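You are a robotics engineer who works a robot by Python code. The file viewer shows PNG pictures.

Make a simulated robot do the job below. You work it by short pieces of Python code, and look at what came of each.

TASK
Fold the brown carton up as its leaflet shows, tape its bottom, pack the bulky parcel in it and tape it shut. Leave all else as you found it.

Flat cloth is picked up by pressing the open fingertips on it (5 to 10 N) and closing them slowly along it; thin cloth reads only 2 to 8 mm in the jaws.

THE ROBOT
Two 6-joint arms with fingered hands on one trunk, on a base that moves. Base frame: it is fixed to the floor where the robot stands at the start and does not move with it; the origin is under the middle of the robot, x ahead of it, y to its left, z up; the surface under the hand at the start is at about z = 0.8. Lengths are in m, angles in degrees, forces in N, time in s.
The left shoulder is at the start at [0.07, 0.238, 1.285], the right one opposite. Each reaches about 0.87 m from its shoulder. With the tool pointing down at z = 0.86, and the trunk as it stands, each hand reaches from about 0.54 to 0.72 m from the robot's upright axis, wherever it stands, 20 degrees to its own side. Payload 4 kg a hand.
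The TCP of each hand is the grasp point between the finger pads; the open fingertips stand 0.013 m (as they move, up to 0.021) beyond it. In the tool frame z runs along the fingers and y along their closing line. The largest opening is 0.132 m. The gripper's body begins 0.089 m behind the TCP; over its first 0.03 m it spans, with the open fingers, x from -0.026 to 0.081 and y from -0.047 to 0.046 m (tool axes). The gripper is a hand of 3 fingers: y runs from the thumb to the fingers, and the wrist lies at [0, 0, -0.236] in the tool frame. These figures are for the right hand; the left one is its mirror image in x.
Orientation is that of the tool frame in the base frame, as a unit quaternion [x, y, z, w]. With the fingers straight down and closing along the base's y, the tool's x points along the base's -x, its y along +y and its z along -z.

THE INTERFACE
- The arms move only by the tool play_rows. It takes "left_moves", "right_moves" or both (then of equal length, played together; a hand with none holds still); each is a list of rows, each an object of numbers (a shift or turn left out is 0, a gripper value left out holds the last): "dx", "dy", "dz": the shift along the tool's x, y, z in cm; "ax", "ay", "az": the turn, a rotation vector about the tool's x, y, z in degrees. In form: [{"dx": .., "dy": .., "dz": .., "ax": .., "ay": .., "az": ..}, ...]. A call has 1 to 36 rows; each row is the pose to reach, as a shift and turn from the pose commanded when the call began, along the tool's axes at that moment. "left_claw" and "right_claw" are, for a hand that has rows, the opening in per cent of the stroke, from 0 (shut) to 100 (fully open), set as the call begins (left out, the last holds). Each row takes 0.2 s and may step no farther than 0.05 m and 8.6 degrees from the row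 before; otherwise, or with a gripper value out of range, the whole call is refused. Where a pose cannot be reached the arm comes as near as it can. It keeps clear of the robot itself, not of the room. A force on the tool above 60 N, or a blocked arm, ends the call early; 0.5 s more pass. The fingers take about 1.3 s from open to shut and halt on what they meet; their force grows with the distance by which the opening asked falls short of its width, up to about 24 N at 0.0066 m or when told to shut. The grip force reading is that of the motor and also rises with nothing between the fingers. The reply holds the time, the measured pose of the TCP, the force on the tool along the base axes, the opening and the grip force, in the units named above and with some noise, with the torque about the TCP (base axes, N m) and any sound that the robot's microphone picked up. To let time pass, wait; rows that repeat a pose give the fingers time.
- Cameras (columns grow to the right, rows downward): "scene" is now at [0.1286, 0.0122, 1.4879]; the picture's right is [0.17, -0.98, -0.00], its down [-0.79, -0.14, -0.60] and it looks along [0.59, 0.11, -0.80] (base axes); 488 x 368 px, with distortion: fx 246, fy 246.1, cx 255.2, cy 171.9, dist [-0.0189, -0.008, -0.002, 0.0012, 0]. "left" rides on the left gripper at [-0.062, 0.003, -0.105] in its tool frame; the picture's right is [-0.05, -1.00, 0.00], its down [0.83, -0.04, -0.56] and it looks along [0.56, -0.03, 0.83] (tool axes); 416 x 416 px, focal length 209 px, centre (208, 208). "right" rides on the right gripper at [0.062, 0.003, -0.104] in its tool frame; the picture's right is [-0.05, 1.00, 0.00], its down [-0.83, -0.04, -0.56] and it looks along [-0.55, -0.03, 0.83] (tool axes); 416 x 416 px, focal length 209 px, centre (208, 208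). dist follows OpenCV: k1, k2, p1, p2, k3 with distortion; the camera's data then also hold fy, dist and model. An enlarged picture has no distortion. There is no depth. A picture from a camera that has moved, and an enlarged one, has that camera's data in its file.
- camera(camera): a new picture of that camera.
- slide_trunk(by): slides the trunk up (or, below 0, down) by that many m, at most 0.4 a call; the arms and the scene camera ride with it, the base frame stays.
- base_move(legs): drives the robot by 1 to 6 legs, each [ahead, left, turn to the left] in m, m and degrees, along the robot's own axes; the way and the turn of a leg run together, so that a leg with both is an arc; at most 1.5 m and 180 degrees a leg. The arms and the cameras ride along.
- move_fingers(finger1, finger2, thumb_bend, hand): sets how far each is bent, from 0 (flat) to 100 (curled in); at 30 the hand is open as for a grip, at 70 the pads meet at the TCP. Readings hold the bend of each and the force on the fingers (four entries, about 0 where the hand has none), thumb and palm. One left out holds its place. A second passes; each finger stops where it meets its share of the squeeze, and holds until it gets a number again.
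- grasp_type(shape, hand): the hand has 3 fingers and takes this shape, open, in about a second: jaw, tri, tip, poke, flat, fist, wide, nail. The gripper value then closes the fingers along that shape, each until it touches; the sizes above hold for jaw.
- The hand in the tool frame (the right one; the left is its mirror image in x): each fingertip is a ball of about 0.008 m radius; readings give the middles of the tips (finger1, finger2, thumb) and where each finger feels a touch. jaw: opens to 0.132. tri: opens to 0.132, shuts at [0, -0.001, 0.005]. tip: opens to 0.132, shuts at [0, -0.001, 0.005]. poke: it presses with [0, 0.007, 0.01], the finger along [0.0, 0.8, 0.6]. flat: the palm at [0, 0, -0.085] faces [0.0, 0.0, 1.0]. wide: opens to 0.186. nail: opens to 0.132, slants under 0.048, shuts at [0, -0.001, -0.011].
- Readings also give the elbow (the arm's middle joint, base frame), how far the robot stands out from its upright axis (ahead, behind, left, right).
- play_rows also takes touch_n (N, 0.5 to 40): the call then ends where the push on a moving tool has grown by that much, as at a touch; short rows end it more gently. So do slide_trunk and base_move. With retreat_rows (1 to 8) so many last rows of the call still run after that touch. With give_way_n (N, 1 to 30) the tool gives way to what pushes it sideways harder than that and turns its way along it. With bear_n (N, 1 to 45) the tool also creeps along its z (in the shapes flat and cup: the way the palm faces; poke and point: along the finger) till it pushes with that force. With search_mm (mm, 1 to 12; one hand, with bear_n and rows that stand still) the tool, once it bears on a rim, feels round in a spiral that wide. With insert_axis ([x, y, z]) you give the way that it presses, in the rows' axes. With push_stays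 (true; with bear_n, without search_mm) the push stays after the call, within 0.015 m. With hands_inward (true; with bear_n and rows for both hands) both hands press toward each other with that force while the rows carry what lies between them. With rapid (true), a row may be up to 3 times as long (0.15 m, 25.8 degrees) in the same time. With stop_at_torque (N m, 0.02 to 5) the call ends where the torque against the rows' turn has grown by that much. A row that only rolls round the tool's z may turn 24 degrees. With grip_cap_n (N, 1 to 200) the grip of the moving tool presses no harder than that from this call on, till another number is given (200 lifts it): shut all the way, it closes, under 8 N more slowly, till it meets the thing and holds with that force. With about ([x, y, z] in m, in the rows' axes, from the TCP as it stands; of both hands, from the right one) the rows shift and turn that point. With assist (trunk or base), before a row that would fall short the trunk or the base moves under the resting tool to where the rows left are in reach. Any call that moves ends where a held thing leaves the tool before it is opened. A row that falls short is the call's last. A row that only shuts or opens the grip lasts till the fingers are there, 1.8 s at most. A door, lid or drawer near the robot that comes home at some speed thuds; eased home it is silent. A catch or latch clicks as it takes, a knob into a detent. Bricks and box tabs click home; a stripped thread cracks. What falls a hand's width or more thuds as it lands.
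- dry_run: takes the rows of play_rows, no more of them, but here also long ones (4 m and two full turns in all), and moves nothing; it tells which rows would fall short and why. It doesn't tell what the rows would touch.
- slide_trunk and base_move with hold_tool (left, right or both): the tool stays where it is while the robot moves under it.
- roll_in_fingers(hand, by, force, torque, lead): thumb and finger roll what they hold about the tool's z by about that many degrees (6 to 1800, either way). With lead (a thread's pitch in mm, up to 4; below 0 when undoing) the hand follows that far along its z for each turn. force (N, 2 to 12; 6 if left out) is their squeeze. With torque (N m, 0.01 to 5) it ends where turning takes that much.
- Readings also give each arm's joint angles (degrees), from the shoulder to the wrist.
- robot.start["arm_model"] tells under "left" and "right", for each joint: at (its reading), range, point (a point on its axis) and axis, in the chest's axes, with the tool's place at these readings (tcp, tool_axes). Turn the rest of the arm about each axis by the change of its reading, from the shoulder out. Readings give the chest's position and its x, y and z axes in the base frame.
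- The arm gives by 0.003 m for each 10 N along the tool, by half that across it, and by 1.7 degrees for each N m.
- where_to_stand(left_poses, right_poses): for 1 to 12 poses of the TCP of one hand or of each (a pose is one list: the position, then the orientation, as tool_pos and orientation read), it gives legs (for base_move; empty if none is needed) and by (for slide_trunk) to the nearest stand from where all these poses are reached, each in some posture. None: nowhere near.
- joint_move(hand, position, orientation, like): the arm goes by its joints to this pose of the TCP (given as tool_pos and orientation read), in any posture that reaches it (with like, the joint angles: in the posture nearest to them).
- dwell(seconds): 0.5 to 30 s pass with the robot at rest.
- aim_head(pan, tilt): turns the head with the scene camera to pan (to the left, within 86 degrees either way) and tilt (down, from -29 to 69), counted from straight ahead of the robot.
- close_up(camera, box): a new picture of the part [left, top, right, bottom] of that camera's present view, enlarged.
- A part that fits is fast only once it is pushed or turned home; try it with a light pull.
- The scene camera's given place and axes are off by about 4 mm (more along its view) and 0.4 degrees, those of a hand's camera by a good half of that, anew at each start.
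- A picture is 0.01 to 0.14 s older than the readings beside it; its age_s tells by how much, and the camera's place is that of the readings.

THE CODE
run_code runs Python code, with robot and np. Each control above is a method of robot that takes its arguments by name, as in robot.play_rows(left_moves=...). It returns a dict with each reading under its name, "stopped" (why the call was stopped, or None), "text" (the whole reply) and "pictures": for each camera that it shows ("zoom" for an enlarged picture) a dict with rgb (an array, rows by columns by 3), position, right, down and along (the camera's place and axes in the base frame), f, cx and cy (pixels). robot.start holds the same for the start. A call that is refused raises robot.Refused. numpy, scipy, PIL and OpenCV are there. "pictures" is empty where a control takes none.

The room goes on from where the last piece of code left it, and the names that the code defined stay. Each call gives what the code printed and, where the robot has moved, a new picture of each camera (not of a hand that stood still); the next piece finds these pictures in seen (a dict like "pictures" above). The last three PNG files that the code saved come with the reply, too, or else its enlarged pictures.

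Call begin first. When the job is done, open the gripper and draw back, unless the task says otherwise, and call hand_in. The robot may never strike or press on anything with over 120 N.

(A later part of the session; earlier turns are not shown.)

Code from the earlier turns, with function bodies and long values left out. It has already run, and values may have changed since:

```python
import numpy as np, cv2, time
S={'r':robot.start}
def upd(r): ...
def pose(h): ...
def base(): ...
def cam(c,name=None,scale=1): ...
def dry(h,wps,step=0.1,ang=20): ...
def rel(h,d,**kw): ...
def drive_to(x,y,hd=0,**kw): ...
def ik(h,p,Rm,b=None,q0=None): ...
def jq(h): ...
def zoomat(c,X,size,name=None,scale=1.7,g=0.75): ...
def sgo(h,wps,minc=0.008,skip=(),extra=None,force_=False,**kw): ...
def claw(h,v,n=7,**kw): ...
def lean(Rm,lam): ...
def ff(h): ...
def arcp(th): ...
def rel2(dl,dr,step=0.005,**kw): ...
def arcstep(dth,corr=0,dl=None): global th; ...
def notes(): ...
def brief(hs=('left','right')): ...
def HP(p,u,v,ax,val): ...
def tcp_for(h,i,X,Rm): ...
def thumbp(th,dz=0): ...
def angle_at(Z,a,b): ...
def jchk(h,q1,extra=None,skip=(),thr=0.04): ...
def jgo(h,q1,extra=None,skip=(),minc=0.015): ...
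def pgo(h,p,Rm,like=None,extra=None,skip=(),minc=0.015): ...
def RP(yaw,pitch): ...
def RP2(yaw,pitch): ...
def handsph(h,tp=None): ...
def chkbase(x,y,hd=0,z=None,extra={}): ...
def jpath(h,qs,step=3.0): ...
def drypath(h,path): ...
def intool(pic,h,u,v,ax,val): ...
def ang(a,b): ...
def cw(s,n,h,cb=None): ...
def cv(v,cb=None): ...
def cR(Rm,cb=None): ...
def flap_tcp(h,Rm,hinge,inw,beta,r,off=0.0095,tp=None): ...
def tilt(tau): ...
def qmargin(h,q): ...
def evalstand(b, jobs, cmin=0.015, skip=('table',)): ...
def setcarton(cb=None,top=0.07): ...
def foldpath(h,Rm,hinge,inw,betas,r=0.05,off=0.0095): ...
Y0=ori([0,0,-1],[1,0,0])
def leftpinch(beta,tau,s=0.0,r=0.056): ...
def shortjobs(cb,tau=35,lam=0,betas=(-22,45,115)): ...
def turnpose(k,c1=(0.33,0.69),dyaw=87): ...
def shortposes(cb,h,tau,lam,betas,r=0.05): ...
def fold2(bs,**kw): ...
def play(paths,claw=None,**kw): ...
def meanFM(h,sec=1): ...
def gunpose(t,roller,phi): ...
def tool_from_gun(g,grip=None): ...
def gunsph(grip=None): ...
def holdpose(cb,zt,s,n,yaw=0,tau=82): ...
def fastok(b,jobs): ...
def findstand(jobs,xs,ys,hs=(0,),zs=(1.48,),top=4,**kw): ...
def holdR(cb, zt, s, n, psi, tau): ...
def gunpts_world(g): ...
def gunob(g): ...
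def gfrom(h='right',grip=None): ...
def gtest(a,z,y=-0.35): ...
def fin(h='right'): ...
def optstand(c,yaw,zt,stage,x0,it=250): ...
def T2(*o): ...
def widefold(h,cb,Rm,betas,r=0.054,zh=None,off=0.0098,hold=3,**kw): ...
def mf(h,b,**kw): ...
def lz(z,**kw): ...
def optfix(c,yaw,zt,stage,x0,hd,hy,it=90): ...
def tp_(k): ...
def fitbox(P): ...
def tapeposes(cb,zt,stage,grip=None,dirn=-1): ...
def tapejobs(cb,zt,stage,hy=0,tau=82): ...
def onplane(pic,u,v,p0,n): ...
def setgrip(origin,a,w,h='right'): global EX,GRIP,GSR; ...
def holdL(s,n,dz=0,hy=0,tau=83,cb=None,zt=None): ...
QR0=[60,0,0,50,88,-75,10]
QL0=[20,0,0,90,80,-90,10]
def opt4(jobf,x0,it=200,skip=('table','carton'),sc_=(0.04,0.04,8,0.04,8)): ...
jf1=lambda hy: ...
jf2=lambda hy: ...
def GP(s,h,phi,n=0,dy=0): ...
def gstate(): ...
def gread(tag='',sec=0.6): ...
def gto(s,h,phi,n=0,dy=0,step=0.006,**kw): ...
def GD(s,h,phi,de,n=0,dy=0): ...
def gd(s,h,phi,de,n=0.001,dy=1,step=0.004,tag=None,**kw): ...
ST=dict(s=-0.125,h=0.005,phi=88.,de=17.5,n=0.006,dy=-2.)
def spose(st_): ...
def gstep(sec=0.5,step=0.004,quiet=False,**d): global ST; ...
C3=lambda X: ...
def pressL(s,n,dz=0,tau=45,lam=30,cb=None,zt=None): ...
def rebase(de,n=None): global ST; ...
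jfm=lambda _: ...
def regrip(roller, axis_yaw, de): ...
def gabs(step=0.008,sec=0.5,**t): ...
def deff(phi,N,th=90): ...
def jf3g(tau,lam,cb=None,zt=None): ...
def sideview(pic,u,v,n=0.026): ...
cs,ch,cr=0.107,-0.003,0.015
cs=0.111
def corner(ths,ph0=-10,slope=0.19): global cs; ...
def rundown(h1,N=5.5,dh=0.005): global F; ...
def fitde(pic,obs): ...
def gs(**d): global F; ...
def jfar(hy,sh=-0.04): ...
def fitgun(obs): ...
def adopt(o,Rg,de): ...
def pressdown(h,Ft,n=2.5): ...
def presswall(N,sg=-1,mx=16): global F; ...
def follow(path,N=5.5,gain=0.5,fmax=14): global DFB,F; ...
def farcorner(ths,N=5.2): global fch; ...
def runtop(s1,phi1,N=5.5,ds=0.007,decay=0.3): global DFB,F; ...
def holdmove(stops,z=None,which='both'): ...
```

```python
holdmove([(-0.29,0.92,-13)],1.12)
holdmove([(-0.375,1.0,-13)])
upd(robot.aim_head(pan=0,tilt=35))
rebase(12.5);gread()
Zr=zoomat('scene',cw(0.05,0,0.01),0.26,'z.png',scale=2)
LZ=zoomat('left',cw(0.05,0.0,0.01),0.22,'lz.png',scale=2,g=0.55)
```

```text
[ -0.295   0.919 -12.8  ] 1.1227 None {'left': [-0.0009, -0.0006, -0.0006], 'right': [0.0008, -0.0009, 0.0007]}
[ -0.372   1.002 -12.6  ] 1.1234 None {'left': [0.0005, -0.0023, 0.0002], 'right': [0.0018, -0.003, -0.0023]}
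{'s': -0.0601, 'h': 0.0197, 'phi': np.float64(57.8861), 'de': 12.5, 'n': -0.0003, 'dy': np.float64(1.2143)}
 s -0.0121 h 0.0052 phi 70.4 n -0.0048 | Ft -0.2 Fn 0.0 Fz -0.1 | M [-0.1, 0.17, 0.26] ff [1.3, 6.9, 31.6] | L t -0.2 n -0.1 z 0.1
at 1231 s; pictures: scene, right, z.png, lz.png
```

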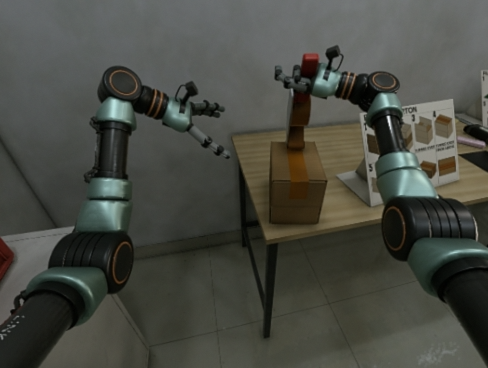

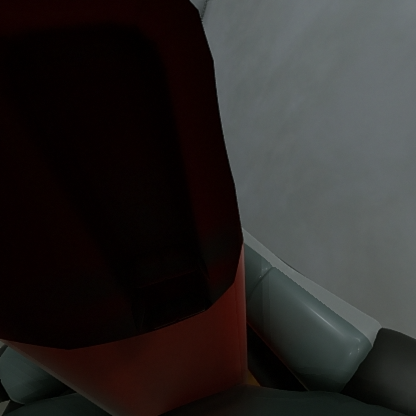

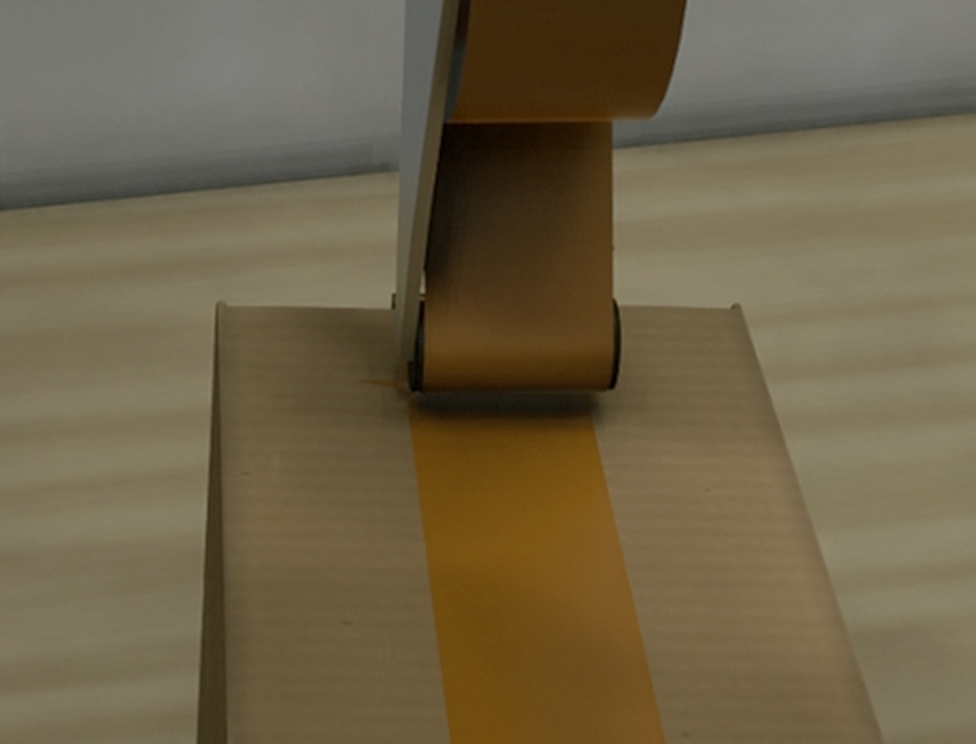

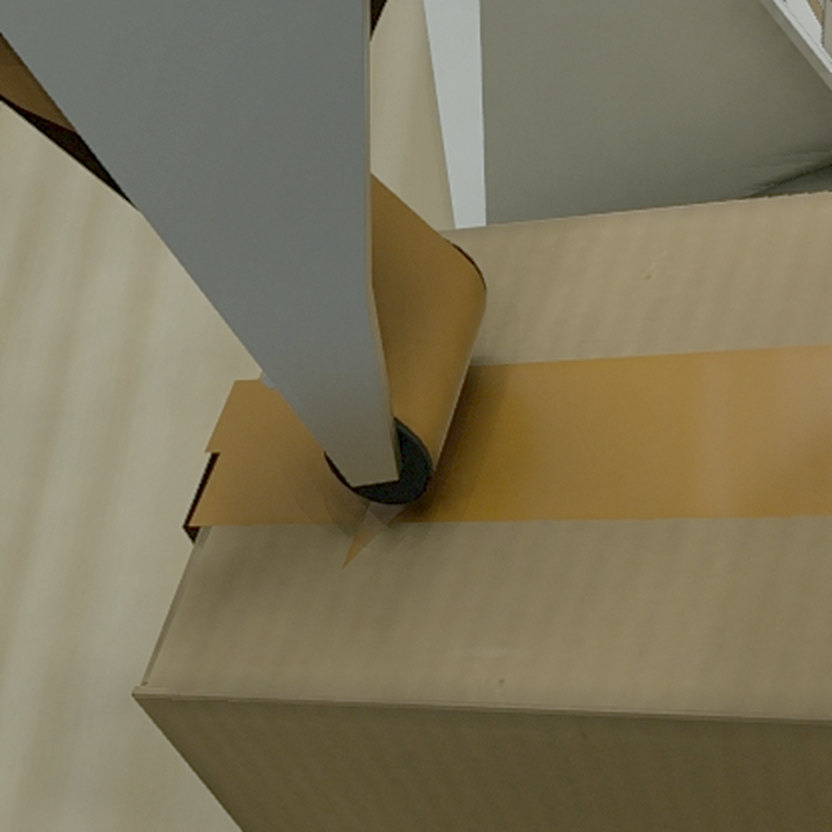

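```python
NT=0.004
F=gabs(n=0.004,dy=0.3)
def touchtop(N=5):
    global F
    for k in range(14):
        F=gstep(h=-0.002)
        if F[2]>N: break
touchtop(4.8)
runtop(0.02,44);runtop(0.085,18)
Zr=zoomat('scene',cw(-0.03,0,0.0),0.3,'z.png',scale=2)
LZ=zoomat('left',cw(-0.05,0.0,0.005),0.26,'lz.png',scale=2,g=0.55);print(jq('right'))
```

```text
[-0.060 0.0197 58 12.5] s -0.0121 h 0.0059 phi 70.2 n 0.0001 | Ft -0.5 Fn -0.1 Fz 0.1 | M [-0.14, 0.17, 0.27] ff [1.4, 6.9, 31.5] | L t 0.2 n -0.2 z -0.1  
[-0.060 0.0177 58 12.5] s -0.0127 h 0.0049 phi 70.2 n 0.0007 | Ft 0.1 Fn -0.3 Fz -0.5 | M [-0.12, 0.16, 0.28] ff [1.2, 6.8, 31.7] | L t 0.3 n 0.1 z -0.2  
[-0.060 0.0157 58 12.5] s -0.0109 h 0.0020 phi 70.2 n 0.0009 | Ft -0.0 Fn 0.3 Fz 0.3 | M [-0.12, 0.18, 0.25] ff [1.5, 6.8, 31.7] | L t -0.1 n -0.3 z -0.1  
[-0.060 0.0137 58 12.5] s -0.0105 h 0.0011 phi 70.2 n 0.0007 | Ft -0.3 Fn -0.1 Fz -0.0 | M [-0.13, 0.18, 0.28] ff [1.3, 6.7, 31.7] | L t -0.3 n -0.2 z 0.0  
[-0.060 0.0117 58 12.5] s -0.0105 h 0.0007 phi 70.2 n -0.0005 | Ft 0.1 Fn 0.1 Fz 2.3 | M [-0.1, 0.1, 0.15] ff [1.3, 7.9, 31.6] | L t 0.4 n -0.1 z -0.3  
[-0.060 0.0097 58 12.5] s -0.0126 h -0.0013 phi 70.0 n -0.0015 | Ft 0.7 Fn 0.3 Fz 4.0 | M [-0.01, 0.05, 0.08] ff [1.2, 9.0, 31.8] | L t 0.1 n -0.1 z 0.1  
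[-0.060 0.0077 58 12.5] heard: rip s -0.0123 h -0.0025 phi 69.7 n -0.0010 | Ft 0.9 Fn 0.3 Fz 5.6 | M [-0.02, -0.01, -0.0] ff [0.9, 10.4, 31.9] | L t -0.1 n -0.0 z -0.1  
[-0.053 0.0079 57 12.4] heard: rip s -0.0046 h -0.0031 phi 68.6 n -0.0027 | Ft -0.4 Fn 0.1 Fz 4.8 | M [0.04, 0.09, -0.2] ff [0.8, 11.7, 31.9] | L t -0.3 n 0.3 z -0.0  
[-0.047 0.0072 56 12.3] s 0.0021 h -0.0064 phi 67.1 n -0.0026 | Ft -0.4 Fn -0.5 Fz 4.3 | M [0.02, 0.06, -0.24] ff [0.7, 12.2, 32.2] | L t 0.3 n -0.2 z 0.1  
[-0.040 0.0060 54 12.2] s 0.0062 h -0.0079 phi 65.9 n -0.0024 | Ft -0.4 Fn 0.2 Fz 5.1 | M [0.03, 0.12, -0.27] ff [0.7, 12.7, 32.2] | L t -0.2 n 0.1 z 0.0  
[-0.033 0.0056 53 12.1] heard: rip s 0.0114 h -0.0080 phi 64.5 n -0.0019 | Ft 0.2 Fn 0.5 Fz 5.7 | M [0.01, 0.04, -0.23] ff [0.7, 12.9, 32.4] | L t -0.2 n -0.2 z -0.1  
[-0.027 0.0058 52 12.0] s 0.0186 h -0.0093 phi 63.3 n -0.0017 | Ft -0.6 Fn -0.1 Fz 4.1 | M [-0.01, 0.04, -0.19] ff [0.8, 11.8, 32.4] | L t 0.2 n -0.2 z -0.5  
[-0.020 0.0041 51 11.9] s 0.0239 h -0.0101 phi 61.8 n -0.0018 | Ft -0.0 Fn -0.2 Fz 5.0 | M [0.03, 0.04, -0.3] ff [0.7, 13.3, 32.4] | L t -0.2 n -0.2 z 0.1  
[-0.013 0.0034 50 11.8] heard: rip s 0.0288 h -0.0130 phi 60.9 n -0.0026 | Ft -0.5 Fn 0.2 Fz 5.2 | M [0.06, 0.15, -0.36] ff [0.6, 14.7, 32.6] | L t 0.1 n 0.2 z 0.1  
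[-0.007 0.0031 49 12.0] s 0.0389 h -0.0143 phi 59.8 n -0.0012 | Ft -0.3 Fn 0.4 Fz 6.3 | M [0.06, 0.05, -0.48] ff [0.5, 15.9, 32.8] | L t -0.1 n 0.1 z 0.1  
[-0.000 0.0043 47 12.2] s 0.0432 h -0.0137 phi 58.7 n -0.0007 | Ft -0.0 Fn -0.0 Fz 4.3 | M [0.05, 0.08, -0.28] ff [0.5, 13.4, 32.8] | L t -0.1 n -0.1 z 0.2  
[0.007 0.0024 46 12.4] heard: rip s 0.0520 h -0.0172 phi 57.9 n -0.0013 | Ft -0.4 Fn -0.1 Fz 5.3 | M [-0.01, 0.09, -0.36] ff [0.6, 15.3, 33.0] | L t 0.5 n 0.1 z -0.2  
[0.013 0.0022 45 12.5] s 0.0563 h -0.0189 phi 56.6 n -0.0030 | Ft -1.0 Fn 0.2 Fz 5.6 | M [0.02, 0.16, -0.44] ff [0.4, 16.1, 33.1] | L t -0.3 n 0.1 z 0.3  
[0.020 0.0026 44 12.7] s 0.0622 h -0.0191 phi 55.5 n -0.0010 | Ft 0.2 Fn -0.2 Fz 6.0 | M [0.03, 0.06, -0.38] ff [0.5, 16.4, 33.3] | L t -0.1 n -0.4 z 0.1  
[0.027 0.0035 41 13.1] heard: rip s 0.0697 h -0.0202 phi 53.4 n -0.0003 | Ft -0.1 Fn 0.0 Fz 5.3 | M [0.06, 0.05, -0.42] ff [0.5, 16.3, 33.4] | L t 0.5 n -0.1 z -0.0  
[0.033 0.0031 39 13.5] s 0.0769 h -0.0231 phi 51.3 n -0.0024 | Ft -0.1 Fn 0.5 Fz 5.4 | M [0.0, 0.14, -0.47] ff [0.4, 17.1, 33.3] | L t -0.6 n 0.5 z 0.2  
[0.040 0.0029 36 13.9] heard: rip s 0.0833 h -0.0257 phi 48.9 n -0.0014 | Ft 0.5 Fn -0.4 Fz 6.5 | M [0.04, 0.06, -0.45] ff [0.4, 17.8, 33.6] | L t 0.2 n -0.2 z -0.1  
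[0.046 0.0054 34 14.3] s 0.0892 h -0.0253 phi 46.8 n -0.0009 | Ft -0.1 Fn -0.3 Fz 5.1 | M [-0.01, 0.03, -0.42] ff [0.4, 16.3, 33.9] | L t 0.2 n 0.1 z 0.2  
[0.053 0.0044 31 14.7] s 0.0961 h -0.0300 phi 44.6 n -0.0020 | Ft 0.0 Fn 0.3 Fz 5.8 | M [0.02, 0.17, -0.49] ff [0.3, 18.5, 33.8] | L t -0.1 n -0.1 z 0.2  
[0.059 0.0052 28 15.0] heard: rip s 0.1004 h -0.0309 phi 42.3 n -0.0022 | Ft -0.3 Fn -0.3 Fz 4.6 | M [-0.0, 0.18, -0.43] ff [0.4, 17.4, 33.9] | L t 0.0 n -0.2 z 0.1  
[0.066 0.0026 26 15.3] s 0.1057 h -0.0344 phi 39.7 n -0.0009 | Ft -0.4 Fn 0.4 Fz 6.0 | M [0.05, 0.12, -0.6] ff [0.3, 21.0, 34.2] | L t -0.0 n -0.1 z 0.3  
[0.072 0.0043 23 15.6] heard: rip s 0.1117 h -0.0368 phi 37.4 n -0.0018 | Ft 0.7 Fn -0.1 Fz 5.6 | M [0.01, 0.15, -0.55] ff [0.3, 19.9, 34.3] | L t 0.2 n 0.3 z 0.2  
[0.079 0.0049 21 15.9] s 0.1174 h -0.0377 phi 35.0 n -0.0029 | Ft -0.6 Fn -0.4 Fz 5.1 | M [0.03, 0.13, -0.6] ff [0.3, 19.9, 34.4] | L t -0.0 n -0.0 z 0.2  
[0.085 0.0036 18 16.2] s 0.1230 h -0.0403 phi 32.8 n -0.0021 | Ft 0.2 Fn -0.2 Fz 5.3 | M [0.06, 0.14, -0.64] ff [0.3, 21.9, 32.8] | L t 0.0 n -0.4 z 0.0  
[ 19.4   5.8   0.  117.7  98.7 -68.7 -16.8]
at 1275 s; pictures: scene, right, z.png, lz.png
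```

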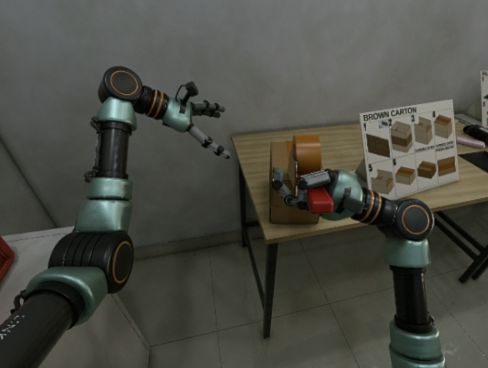

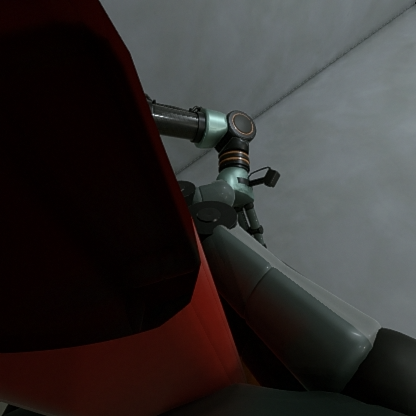

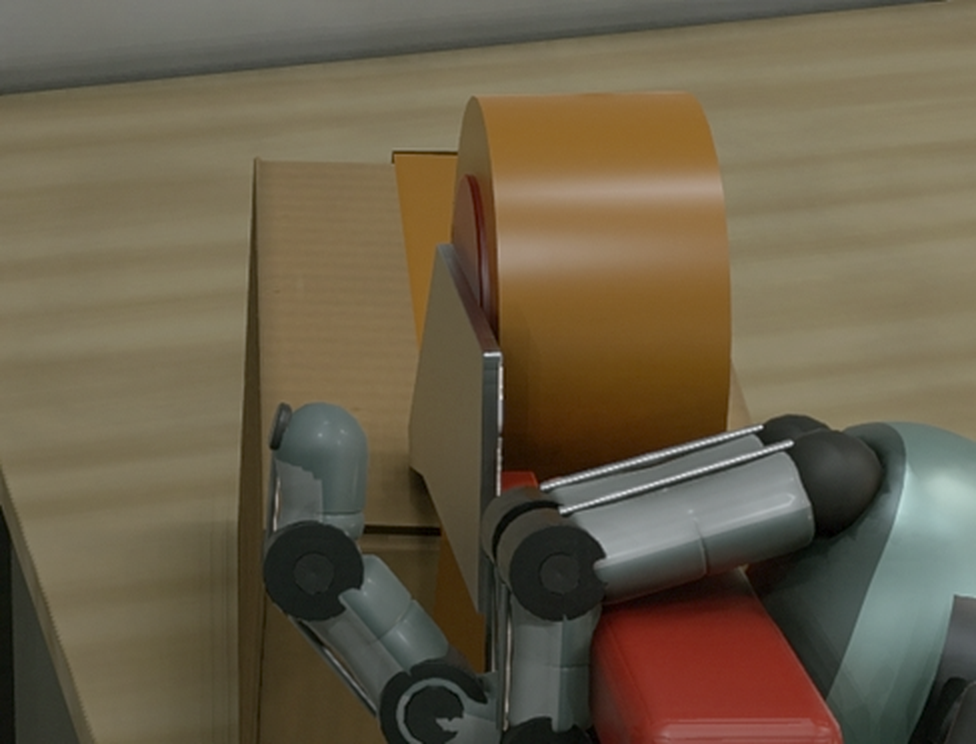

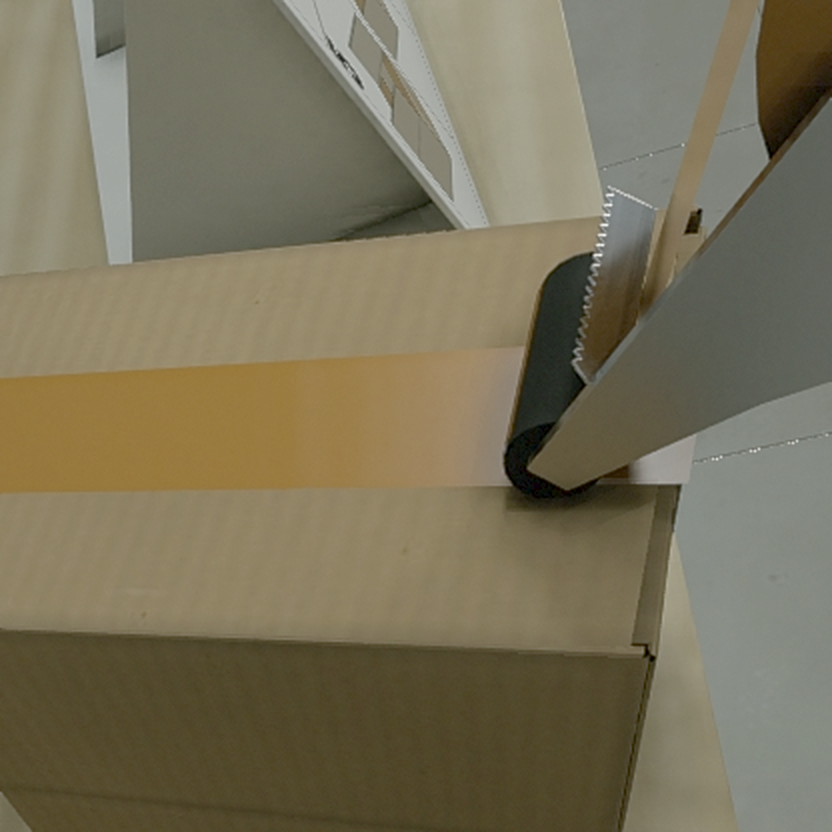

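```python
print('roller',sideview(LZ,552,460),'edge',np.round(C3(HP(LZ,680,486,2,0.96)),4))
def rebase_h(h0=0.0125):
    import io,contextlib
    for de in np.arange(30,-20,-0.1):
        with contextlib.redirect_stdout(io.StringIO()): rebase(de)
        if ST['h']<=h0: break
    print({k:round(float(v),4) for k,v in ST.items()})
claw('left',3,n=8)
sgo('left',[pressL(0.01,0.012,0.04,70,22),pressL(0.01,0.012,0.012,70,22)],skip=('carton',),step=0.015)
pressdown('left',12)
F=gread();rebase_h()
DFB=ST['de']-deff(ST['phi'],5.5);s0,p0=ST['s'],ST['phi']
follow([(s0+(0.103-s0)*k,0.0125,p0+(-8-p0)*k,90) for k in np.linspace(1/7,1,7)])
L1=cam('left','l.png',2);L1['scale']=2
```

```text
roller [0.0877 0.0114 0.026 ] edge [ 0.1172 -0.003   0.0204]
1297.8  l [0.3461, 0.7214, 0.9778] F[1.2, -0.5, 12.7] ff[0.0, 12.3, 0.1]   
 s 0.1195 h -0.0375 phi 31.7 n -0.0022 | Ft 0.5 Fn 0.2 Fz 3.5 | M [-0.06, 0.12, -0.28] ff [0.4, 16.9, 34.7] | L t -1.2 n 0.5 z 12.0  
{'s': 0.087, 'h': 0.0122, 'phi': 16.91, 'de': 14.8, 'n': 0.003, 'dy': 0.4292}
[0.089 0.0125 13 17.1] heard: rip s 0.1240 h -0.0457 phi 30.2 n -0.0017 | Ft 0.8 Fn 0.1 Fz 5.2 | M [0.03, 0.16, -0.71] ff [0.2, 23.6, 32.5] | L t -1.1 n 0.5 z 11.8  
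      N 5.2 dir 81 (plan 90) dfb 0.5
[0.092 0.0125 10 17.8] s 0.1235 h -0.0475 phi 27.0 n -0.0028 | Ft 0.4 Fn 0.5 Fz 5.6 | M [0.06, 0.17, -0.79] ff [0.2, 24.6, 32.7] | L t -1.6 n 0.4 z 12.0  
      N 5.6 dir 86 (plan 90) dfb 0.9
[0.094 0.0125 6 17.9] s 0.1224 h -0.0493 phi 23.5 n -0.0037 | Ft -0.8 Fn -0.3 Fz 5.4 | M [0.06, 0.29, -0.77] ff [0.3, 24.5, 32.8] | L t -0.9 n 0.5 z 11.8  
      N 5.5 dir 98 (plan 90) dfb 0.7
[0.096 0.0125 3 18.2] s 0.1193 h -0.0524 phi 20.2 n -0.0005 | Ft -0.6 Fn -0.2 Fz 5.6 | M [0.04, 0.2, -0.79] ff [0.2, 25.4, 33.0] | L t -1.4 n 0.3 z 12.1  
      N 5.6 dir 96 (plan 90) dfb 0.8
[0.098 0.0125 -1 18.2] s 0.1191 h -0.0530 phi 16.8 n -0.0016 | Ft 0.3 Fn 0.1 Fz 5.2 | M [0.03, 0.22, -0.72] ff [0.2, 25.2, 33.0] | L t -1.9 n 0.4 z 11.8  
      N 5.2 dir 86 (plan 90) dfb 0.7
[0.101 0.0125 -4 18.8] s 0.1199 h -0.0563 phi 13.6 n -0.0032 | Ft -0.2 Fn -0.2 Fz 5.4 | M [0.03, 0.21, -0.83] ff [0.1, 27.0, 33.2] | L t -1.1 n 0.8 z 11.7  
      N 5.4 dir 93 (plan 90) dfb 1.1
[0.103 0.0125 -8 19.0] s 0.1164 h -0.0572 phi 10.3 n -0.0025 | Ft -0.6 Fn -0.2 Fz 5.5 | M [0.06, 0.24, -0.84] ff [0.1, 27.7, 33.2] | L t -1.4 n 0.7 z 12.1  
      N 5.5 dir 96 (plan 90) dfb 1.3
at 1311 s; pictures: scene, right, left, l.png
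```

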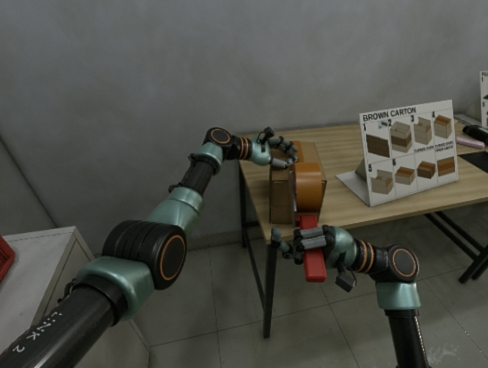

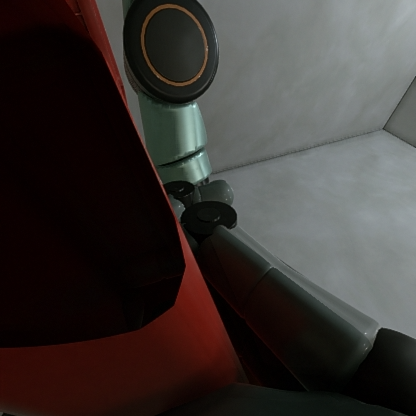

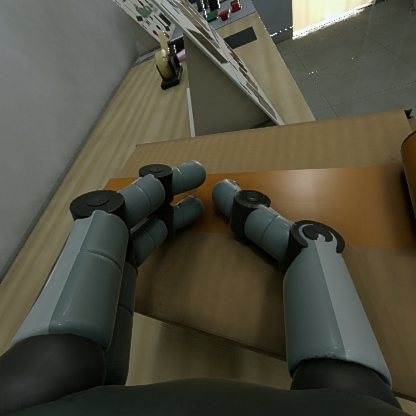

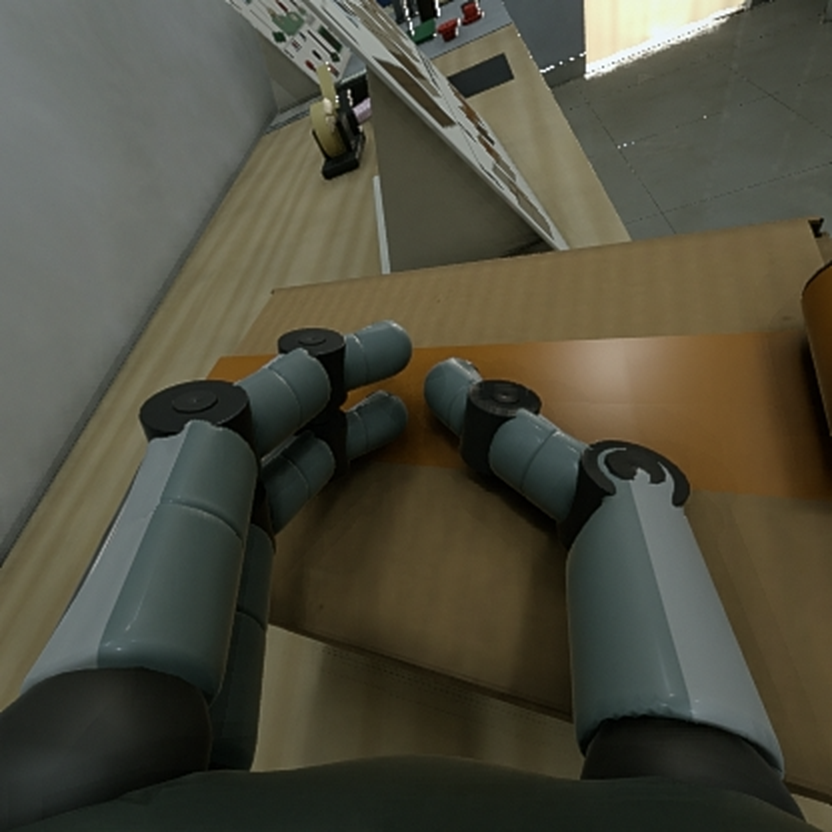

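```python
def nearcorner():
    global cs,ch,cr
    ch,cr=-0.003,0.015
    for k in range(8):
        if np.degrees(np.arctan2(F[2],F[0]))<78: break
        follow([(ST['s']+0.0022,0.0125,max(-17,ST['phi']-2),90)])
    m=np.degrees(np.arctan2(F[2],F[0]));cs=ST['s']-cr*np.cos(np.radians(m));print('corner at',cs)
    corner(list(np.linspace(m,4,8)[1:]),ph0=-14,slope=0.155)
nearcorner()
Zr=zoomat('scene',cw(-0.11,0,-0.02),0.3,'z.png',scale=2)
```

```text
[0.105 0.0125 -10 19.0] s 0.1185 h -0.0582 phi 8.4 n -0.0026 | Ft 0.6 Fn 0.5 Fz 5.9 | M [0.07, 0.21, -0.87] ff [0.1, 28.8, 33.1] | L t -1.7 n -0.4 z 11.6  
      N 5.9 dir 85 (plan 90) dfb 1.3
[0.107 0.0125 -12 18.4] s 0.1170 h -0.0574 phi 6.0 n -0.0021 | Ft -0.7 Fn 0.1 Fz 5.0 | M [0.0, 0.25, -0.72] ff [0.1, 26.3, 33.3] | L t -1.2 n 0.9 z 11.8  
      N 5.0 dir 98 (plan 90) dfb 0.6
[0.110 0.0125 -14 19.1] s 0.1179 h -0.0586 phi 4.5 n -0.0028 | Ft 0.4 Fn -0.0 Fz 4.9 | M [0.03, 0.24, -0.74] ff [0.1, 27.7, 33.4] | L t -1.9 n 0.4 z 12.0  
      N 4.9 dir 86 (plan 90) dfb 1.3
[0.112 0.0125 -16 19.9] s 0.1180 h -0.0613 phi 3.3 n -0.0023 | Ft 2.8 Fn 0.6 Fz 5.9 | M [0.08, 0.21, -0.92] ff [0.2, 31.6, 33.7] | L t -2.2 n 0.1 z 11.7  
      N 6.5 dir 64 (plan 90) dfb 2.2
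corner at 0.10530587227610534
[0.114 0.0094 -19 17.3] s 0.1153 h -0.0584 phi -1.8 n -0.0025 | Ft 2.2 Fn -0.2 Fz 3.8 | M [-0.07, -0.04, -0.45] ff [0.0, 23.9, 33.4] | L t -1.5 n 0.6 z 11.9  
      N 4.4 dir 60 (plan 56) dfb 0.7
[0.116 0.0080 -21 17.9] s 0.1152 h -0.0609 phi -3.0 n -0.0023 | Ft 4.6 Fn -0.1 Fz 3.3 | M [-0.03, -0.19, -0.55] ff [0.1, 25.4, 33.7] | L t -2.1 n -0.1 z 11.3  
      N 5.6 dir 36 (plan 47) dfb 2.2
[0.117 0.0063 -22 16.6] s 0.1136 h -0.0604 phi -5.1 n -0.0023 | Ft 3.8 Fn -0.4 Fz 2.9 | M [-0.07, -0.13, -0.39] ff [0.0, 23.3, 33.6] | L t 0.1 n 0.9 z 11.4  
      N 4.8 dir 37 (plan 38) dfb 2.0
[0.118 0.0045 -23 15.9] s 0.1135 h -0.0602 phi -6.7 n -0.0023 | Ft 3.3 Fn -0.4 Fz 1.9 | M [-0.09, -0.22, -0.32] ff [0.1, 21.2, 33.5] | L t 1.3 n 0.5 z 11.5  
      N 3.8 dir 30 (plan 30) dfb 2.8
[0.119 0.0024 -25 15.9] s 0.1134 h -0.0617 phi -8.3 n -0.0022 | Ft 2.2 Fn 0.1 Fz 2.4 | M [-0.1, -0.06, -0.3] ff [0.0, 21.2, 33.5] | L t 1.3 n 1.0 z 11.2  
      N 3.2 dir 48 (plan 21) dfb 4.3
[0.120 0.0003 -26 15.9] s 0.1138 h -0.0626 phi -9.7 n 0.0001 | Ft 3.0 Fn -0.3 Fz 1.9 | M [-0.08, -0.22, -0.33] ff [0.1, 21.0, 33.6] | L t 0.8 n 0.2 z 11.4  
      N 3.6 dir 31 (plan 13) dfb 6.0
[0.122 -0.0020 -27 15.2] s 0.1146 h -0.0672 phi -10.9 n -0.0025 | Ft 3.4 Fn -0.4 Fz -0.1 | M [-0.18, -0.37, 0.11] ff [0.1, 15.1, 33.2] | L t 0.7 n 0.8 z 11.6  ['heard: rip']
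      N 3.4 dir 359 (plan 4) dfb 7.1
at 1328 s; pictures: scene, right, z.png
```

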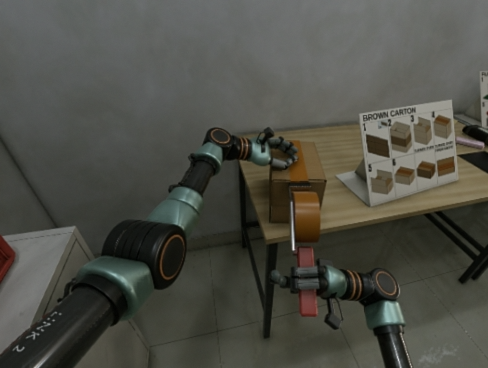

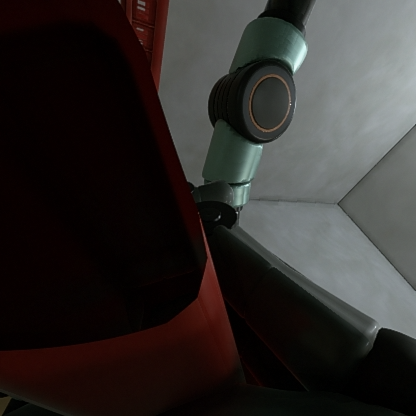

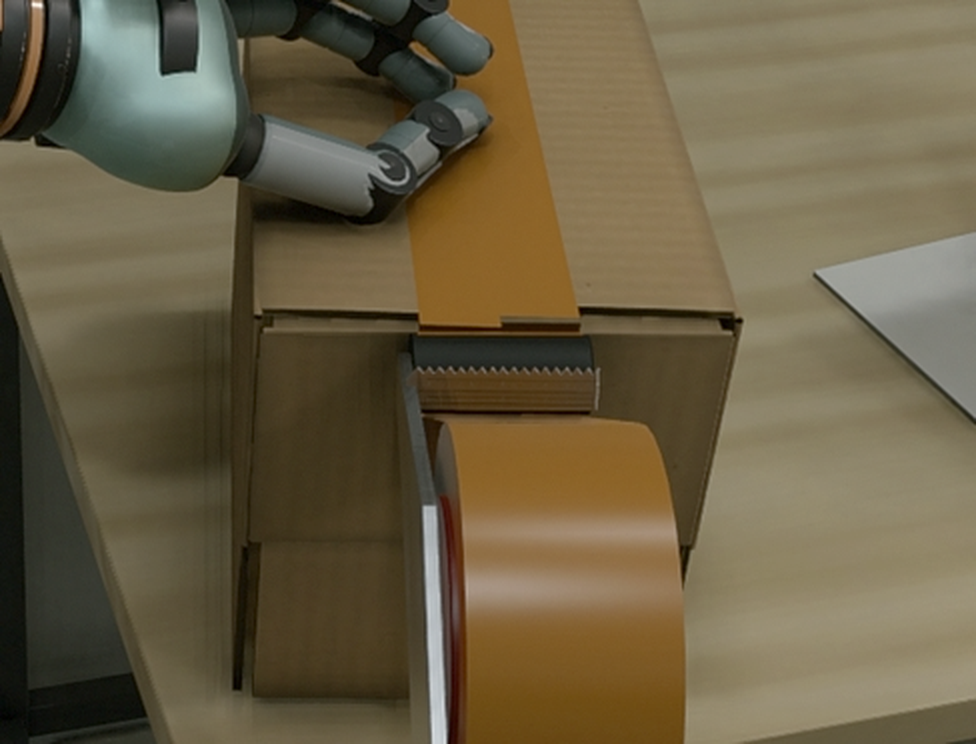

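```python
NT=0.003
rundown(-0.044)
Zr=zoomat('scene',cw(-0.11,0,-0.03),0.3,'z0.png',scale=2)
def cuttape(hcut=-0.05):
    global F
    gs(de=-4);gs(de=-4);gs(de=-3,s=0.006);gs(s=0.012)
    rebase(3)
    for ph in (-10,10,30,42): F=gabs(phi=ph,h=hcut,s=0.142,de=2,step=0.008)
    F=gabs(phi=52,step=0.005);cut=False
    for k in range(22):
        cut=gs(s=-0.002,de=-0.6 if F[0]>0.8 else 0)
        if cut or F[0]>5.5: break
    print('cut',cut);return cut
cut=cuttape()
Zr=zoomat('scene',cw(-0.11,0,-0.03),0.3,'z.png',scale=2)
```

```text
[0.121 -0.0070 -27 15.2] s 0.1139 h -0.0717 phi -11.0 n -0.0046 | Ft 4.3 Fn -0.3 Fz 0.6 | M [-0.16, -0.35, 0.08] ff [0.3, 16.0, 33.2] | L t 0.5 n 0.3 z 11.3  
[0.120 -0.0120 -27 15.2] s 0.1139 h -0.0764 phi -11.1 n -0.0041 | Ft 4.0 Fn 0.2 Fz 0.1 | M [-0.19, -0.37, -0.01] ff [0.2, 16.3, 33.3] | L t 0.3 n 0.2 z 11.5  
[0.120 -0.0170 -27 15.2] heard: rip s 0.1139 h -0.0821 phi -11.0 n -0.0049 | Ft 4.0 Fn 0.3 Fz 0.4 | M [-0.18, -0.33, 0.02] ff [0.2, 15.7, 33.3] | L t -0.0 n 0.1 z 11.4  
[0.119 -0.0220 -27 15.2] s 0.1141 h -0.0873 phi -11.0 n -0.0043 | Ft 4.6 Fn -0.1 Fz 0.4 | M [-0.18, -0.38, 0.05] ff [0.3, 15.7, 33.2] | L t 0.0 n 0.4 z 11.4  
[0.119 -0.0270 -27 15.2] s 0.1138 h -0.0916 phi -11.1 n -0.0044 | Ft 5.0 Fn -0.2 Fz -0.1 | M [-0.13, -0.44, -0.03] ff [0.1, 16.4, 33.3] | L t 0.0 n 0.2 z 11.5  
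[0.119 -0.0320 -27 15.2] s 0.1123 h -0.0959 phi -11.1 n -0.0048 | Ft 5.4 Fn -0.2 Fz 0.5 | M [-0.14, -0.38, -0.03] ff [0.2, 17.0, 33.3] | L t -0.8 n -0.4 z 11.4  
[0.119 -0.0370 -27 15.2] heard: rip s 0.1133 h -0.1015 phi -10.9 n -0.0053 | Ft 4.6 Fn 0.0 Fz 0.4 | M [-0.17, -0.4, -0.04] ff [0.2, 16.3, 33.2] | L t -0.1 n 0.3 z 11.0  
[0.119 -0.0420 -27 15.2] s 0.1136 h -0.1064 phi -10.9 n -0.0057 | Ft 4.9 Fn -0.3 Fz 0.8 | M [-0.18, -0.38, -0.01] ff [0.2, 16.2, 33.2] | L t -0.3 n 0.3 z 10.7  
[0.118 -0.0440 -27 15.2] s 0.1132 h -0.1086 phi -10.9 n -0.0065 | Ft 4.7 Fn -0.4 Fz 0.4 | M [-0.13, -0.4, -0.01] ff [0.2, 16.1, 33.2] | L t 0.1 n 0.1 z 11.5  
[0.118 -0.0440 -27 11.2] s 0.1107 h -0.0933 phi -14.8 n -0.0043 | Ft 2.7 Fn 0.4 Fz -0.6 | M [-0.23, -0.3, 0.27] ff [0.5, 12.5, 35.7] | L t 0.1 n 0.3 z 11.0  
[0.118 -0.0440 -27 7.2] s 0.1116 h -0.0767 phi -18.9 n -0.0011 | Ft 0.2 Fn -0.0 Fz -0.1 | M [-0.25, -0.24, 0.33] ff [0.4, 10.5, 35.8] | L t 1.1 n 0.3 z 11.7  
[0.124 -0.0440 -27 4.2] s 0.1190 h -0.0674 phi -21.7 n 0.0003 | Ft 0.1 Fn -0.4 Fz -0.2 | M [-0.26, -0.24, 0.31] ff [0.5, 10.6, 35.9] | L t 0.8 n 0.3 z 11.5  
[0.136 -0.0440 -27 4.2] s 0.1315 h -0.0660 phi -21.7 n 0.0006 | Ft 0.4 Fn -0.0 Fz 0.0 | M [-0.25, -0.23, 0.38] ff [0.5, 10.4, 35.9] | L t 1.0 n 0.3 z 11.6  
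{'s': 0.1345, 'h': -0.0543, 'phi': np.float64(-24.681), 'de': 3, 'n': -0.0006, 'dy': np.float64(0.82)}
[0.142 -0.0500 -10 2.0] s 0.1436 h -0.0574 phi -8.2 n -0.0026 | Ft 0.1 Fn 0.5 Fz -0.5 | M [-0.26, -0.19, 0.42] ff [0.6, 9.3, 36.4] | L t 0.7 n 0.2 z 11.8  
[0.142 -0.0500 10 2.0] s 0.1456 h -0.0575 phi 12.0 n -0.0017 | Ft -0.1 Fn 0.2 Fz -0.5 | M [-0.27, -0.11, 0.43] ff [0.9, 7.7, 37.7] | L t 0.7 n 0.5 z 11.6  
[0.142 -0.0500 30 2.0] s 0.1468 h -0.0549 phi 31.5 n -0.0038 | Ft 0.0 Fn 0.3 Fz 0.3 | M [-0.24, -0.01, 0.44] ff [1.1, 7.4, 38.0] | L t 0.7 n 0.3 z 12.2  
[0.142 -0.0500 42 2.0] s 0.1502 h -0.0535 phi 43.8 n -0.0029 | Ft 0.5 Fn 0.2 Fz 0.0 | M [-0.25, 0.01, 0.49] ff [1.7, 6.8, 39.0] | L t 0.7 n 0.5 z 11.7  
[0.142 -0.0500 52 2.0] s 0.1485 h -0.0542 phi 53.5 n -0.0014 | Ft 0.8 Fn 0.1 Fz -0.1 | M [-0.19, 0.03, 0.47] ff [2.3, 5.9, 39.5] | L t 1.1 n 0.4 z 11.8  
[0.140 -0.0500 52 1.4] s 0.1470 h -0.0511 phi 53.3 n -0.0006 | Ft 0.7 Fn -0.6 Fz -0.1 | M [-0.23, -0.04, 0.51] ff [2.9, 5.5, 40.0] | L t 1.1 n 0.2 z 12.1  
[0.138 -0.0500 52 1.4] heard: snap s 0.1462 h -0.0526 phi 53.6 n -0.0020 | Ft 2.0 Fn -0.3 Fz 0.4 | M [-0.27, -0.08, 0.62] ff [3.4, 5.2, 39.9] | L t 0.9 n 0.4 z 12.1  
cut True
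at 1366 s; pictures: scene, right, z0.png, z.png
```

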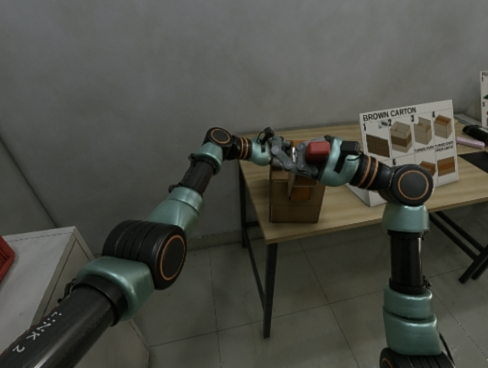

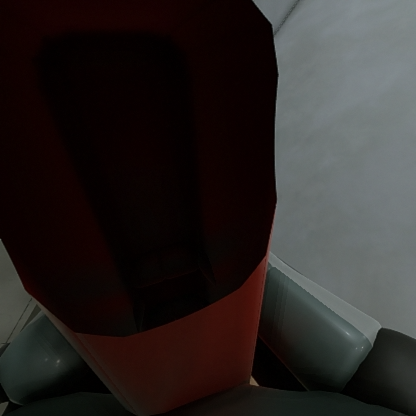

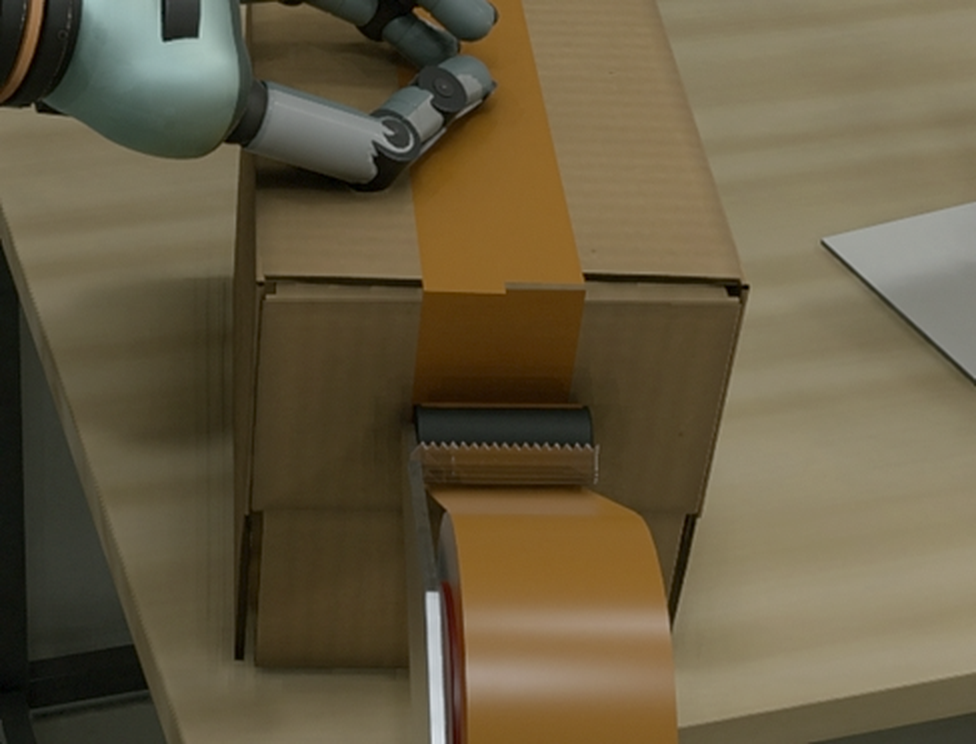

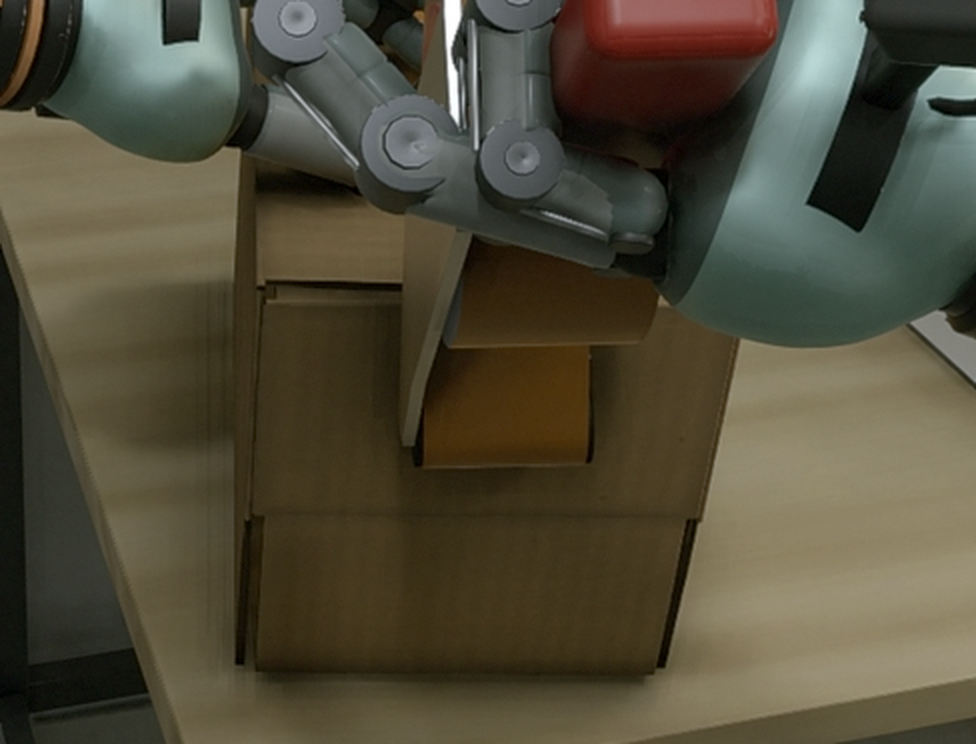

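```python
gs(s=0.015,step=0.006);gs(s=0.015,step=0.008);gs(h=0.13,step=0.015)
rel('left',[0,0,0.03],step=0.005)
sgo('left',[(np.array([0.33,0.93,1.07]),lean(tilt(-60)*Y0,20))],skip=('carton',),step=0.02,claw=100)
fin()
Zr=zoomat('scene',cw(-0.06,0,-0.03),0.34,'z.png',scale=2)
LZ=zoomat('left',cw(0,0.0,0.0),0.32,'lz.png',scale=2,g=0.55)
```

```text
[0.153 -0.0500 52 1.4] s 0.1577 h -0.0527 phi 53.0 n -0.0027 | Ft 0.1 Fn -0.1 Fz -0.0 | M [-0.17, 0.14, 0.37] ff [2.8, 6.3, 40.1] | L t 1.2 n 0.5 z 12.2  
[0.168 -0.0500 52 1.4] s 0.1729 h -0.0526 phi 53.0 n -0.0030 | Ft -0.0 Fn 0.0 Fz -0.1 | M [-0.19, 0.15, 0.33] ff [2.8, 6.3, 40.1] | L t 1.0 n 0.4 z 11.6  
[0.168 0.0800 52 1.4] s 0.1744 h 0.0804 phi 53.1 n 0.0007 | Ft -0.3 Fn -0.4 Fz -0.0 | M [-0.2, 0.14, 0.37] ff [3.0, 6.1, 40.3] | L t 1.2 n 0.3 z 12.0  
    [3.1, 6.0, 0.0, 0.1, 0.1, 40.2] [[0.0119, -0.0322, -0.082], [-0.0118, -0.0307, -0.0837], [0.0003, 0.0044, -0.0041]] [[0.012, -0.0031, -0.056], [-0.0119, -0.0037, -0.0558], None]
at 1377 s; pictures: scene, right, left, z.png, lz.png
```

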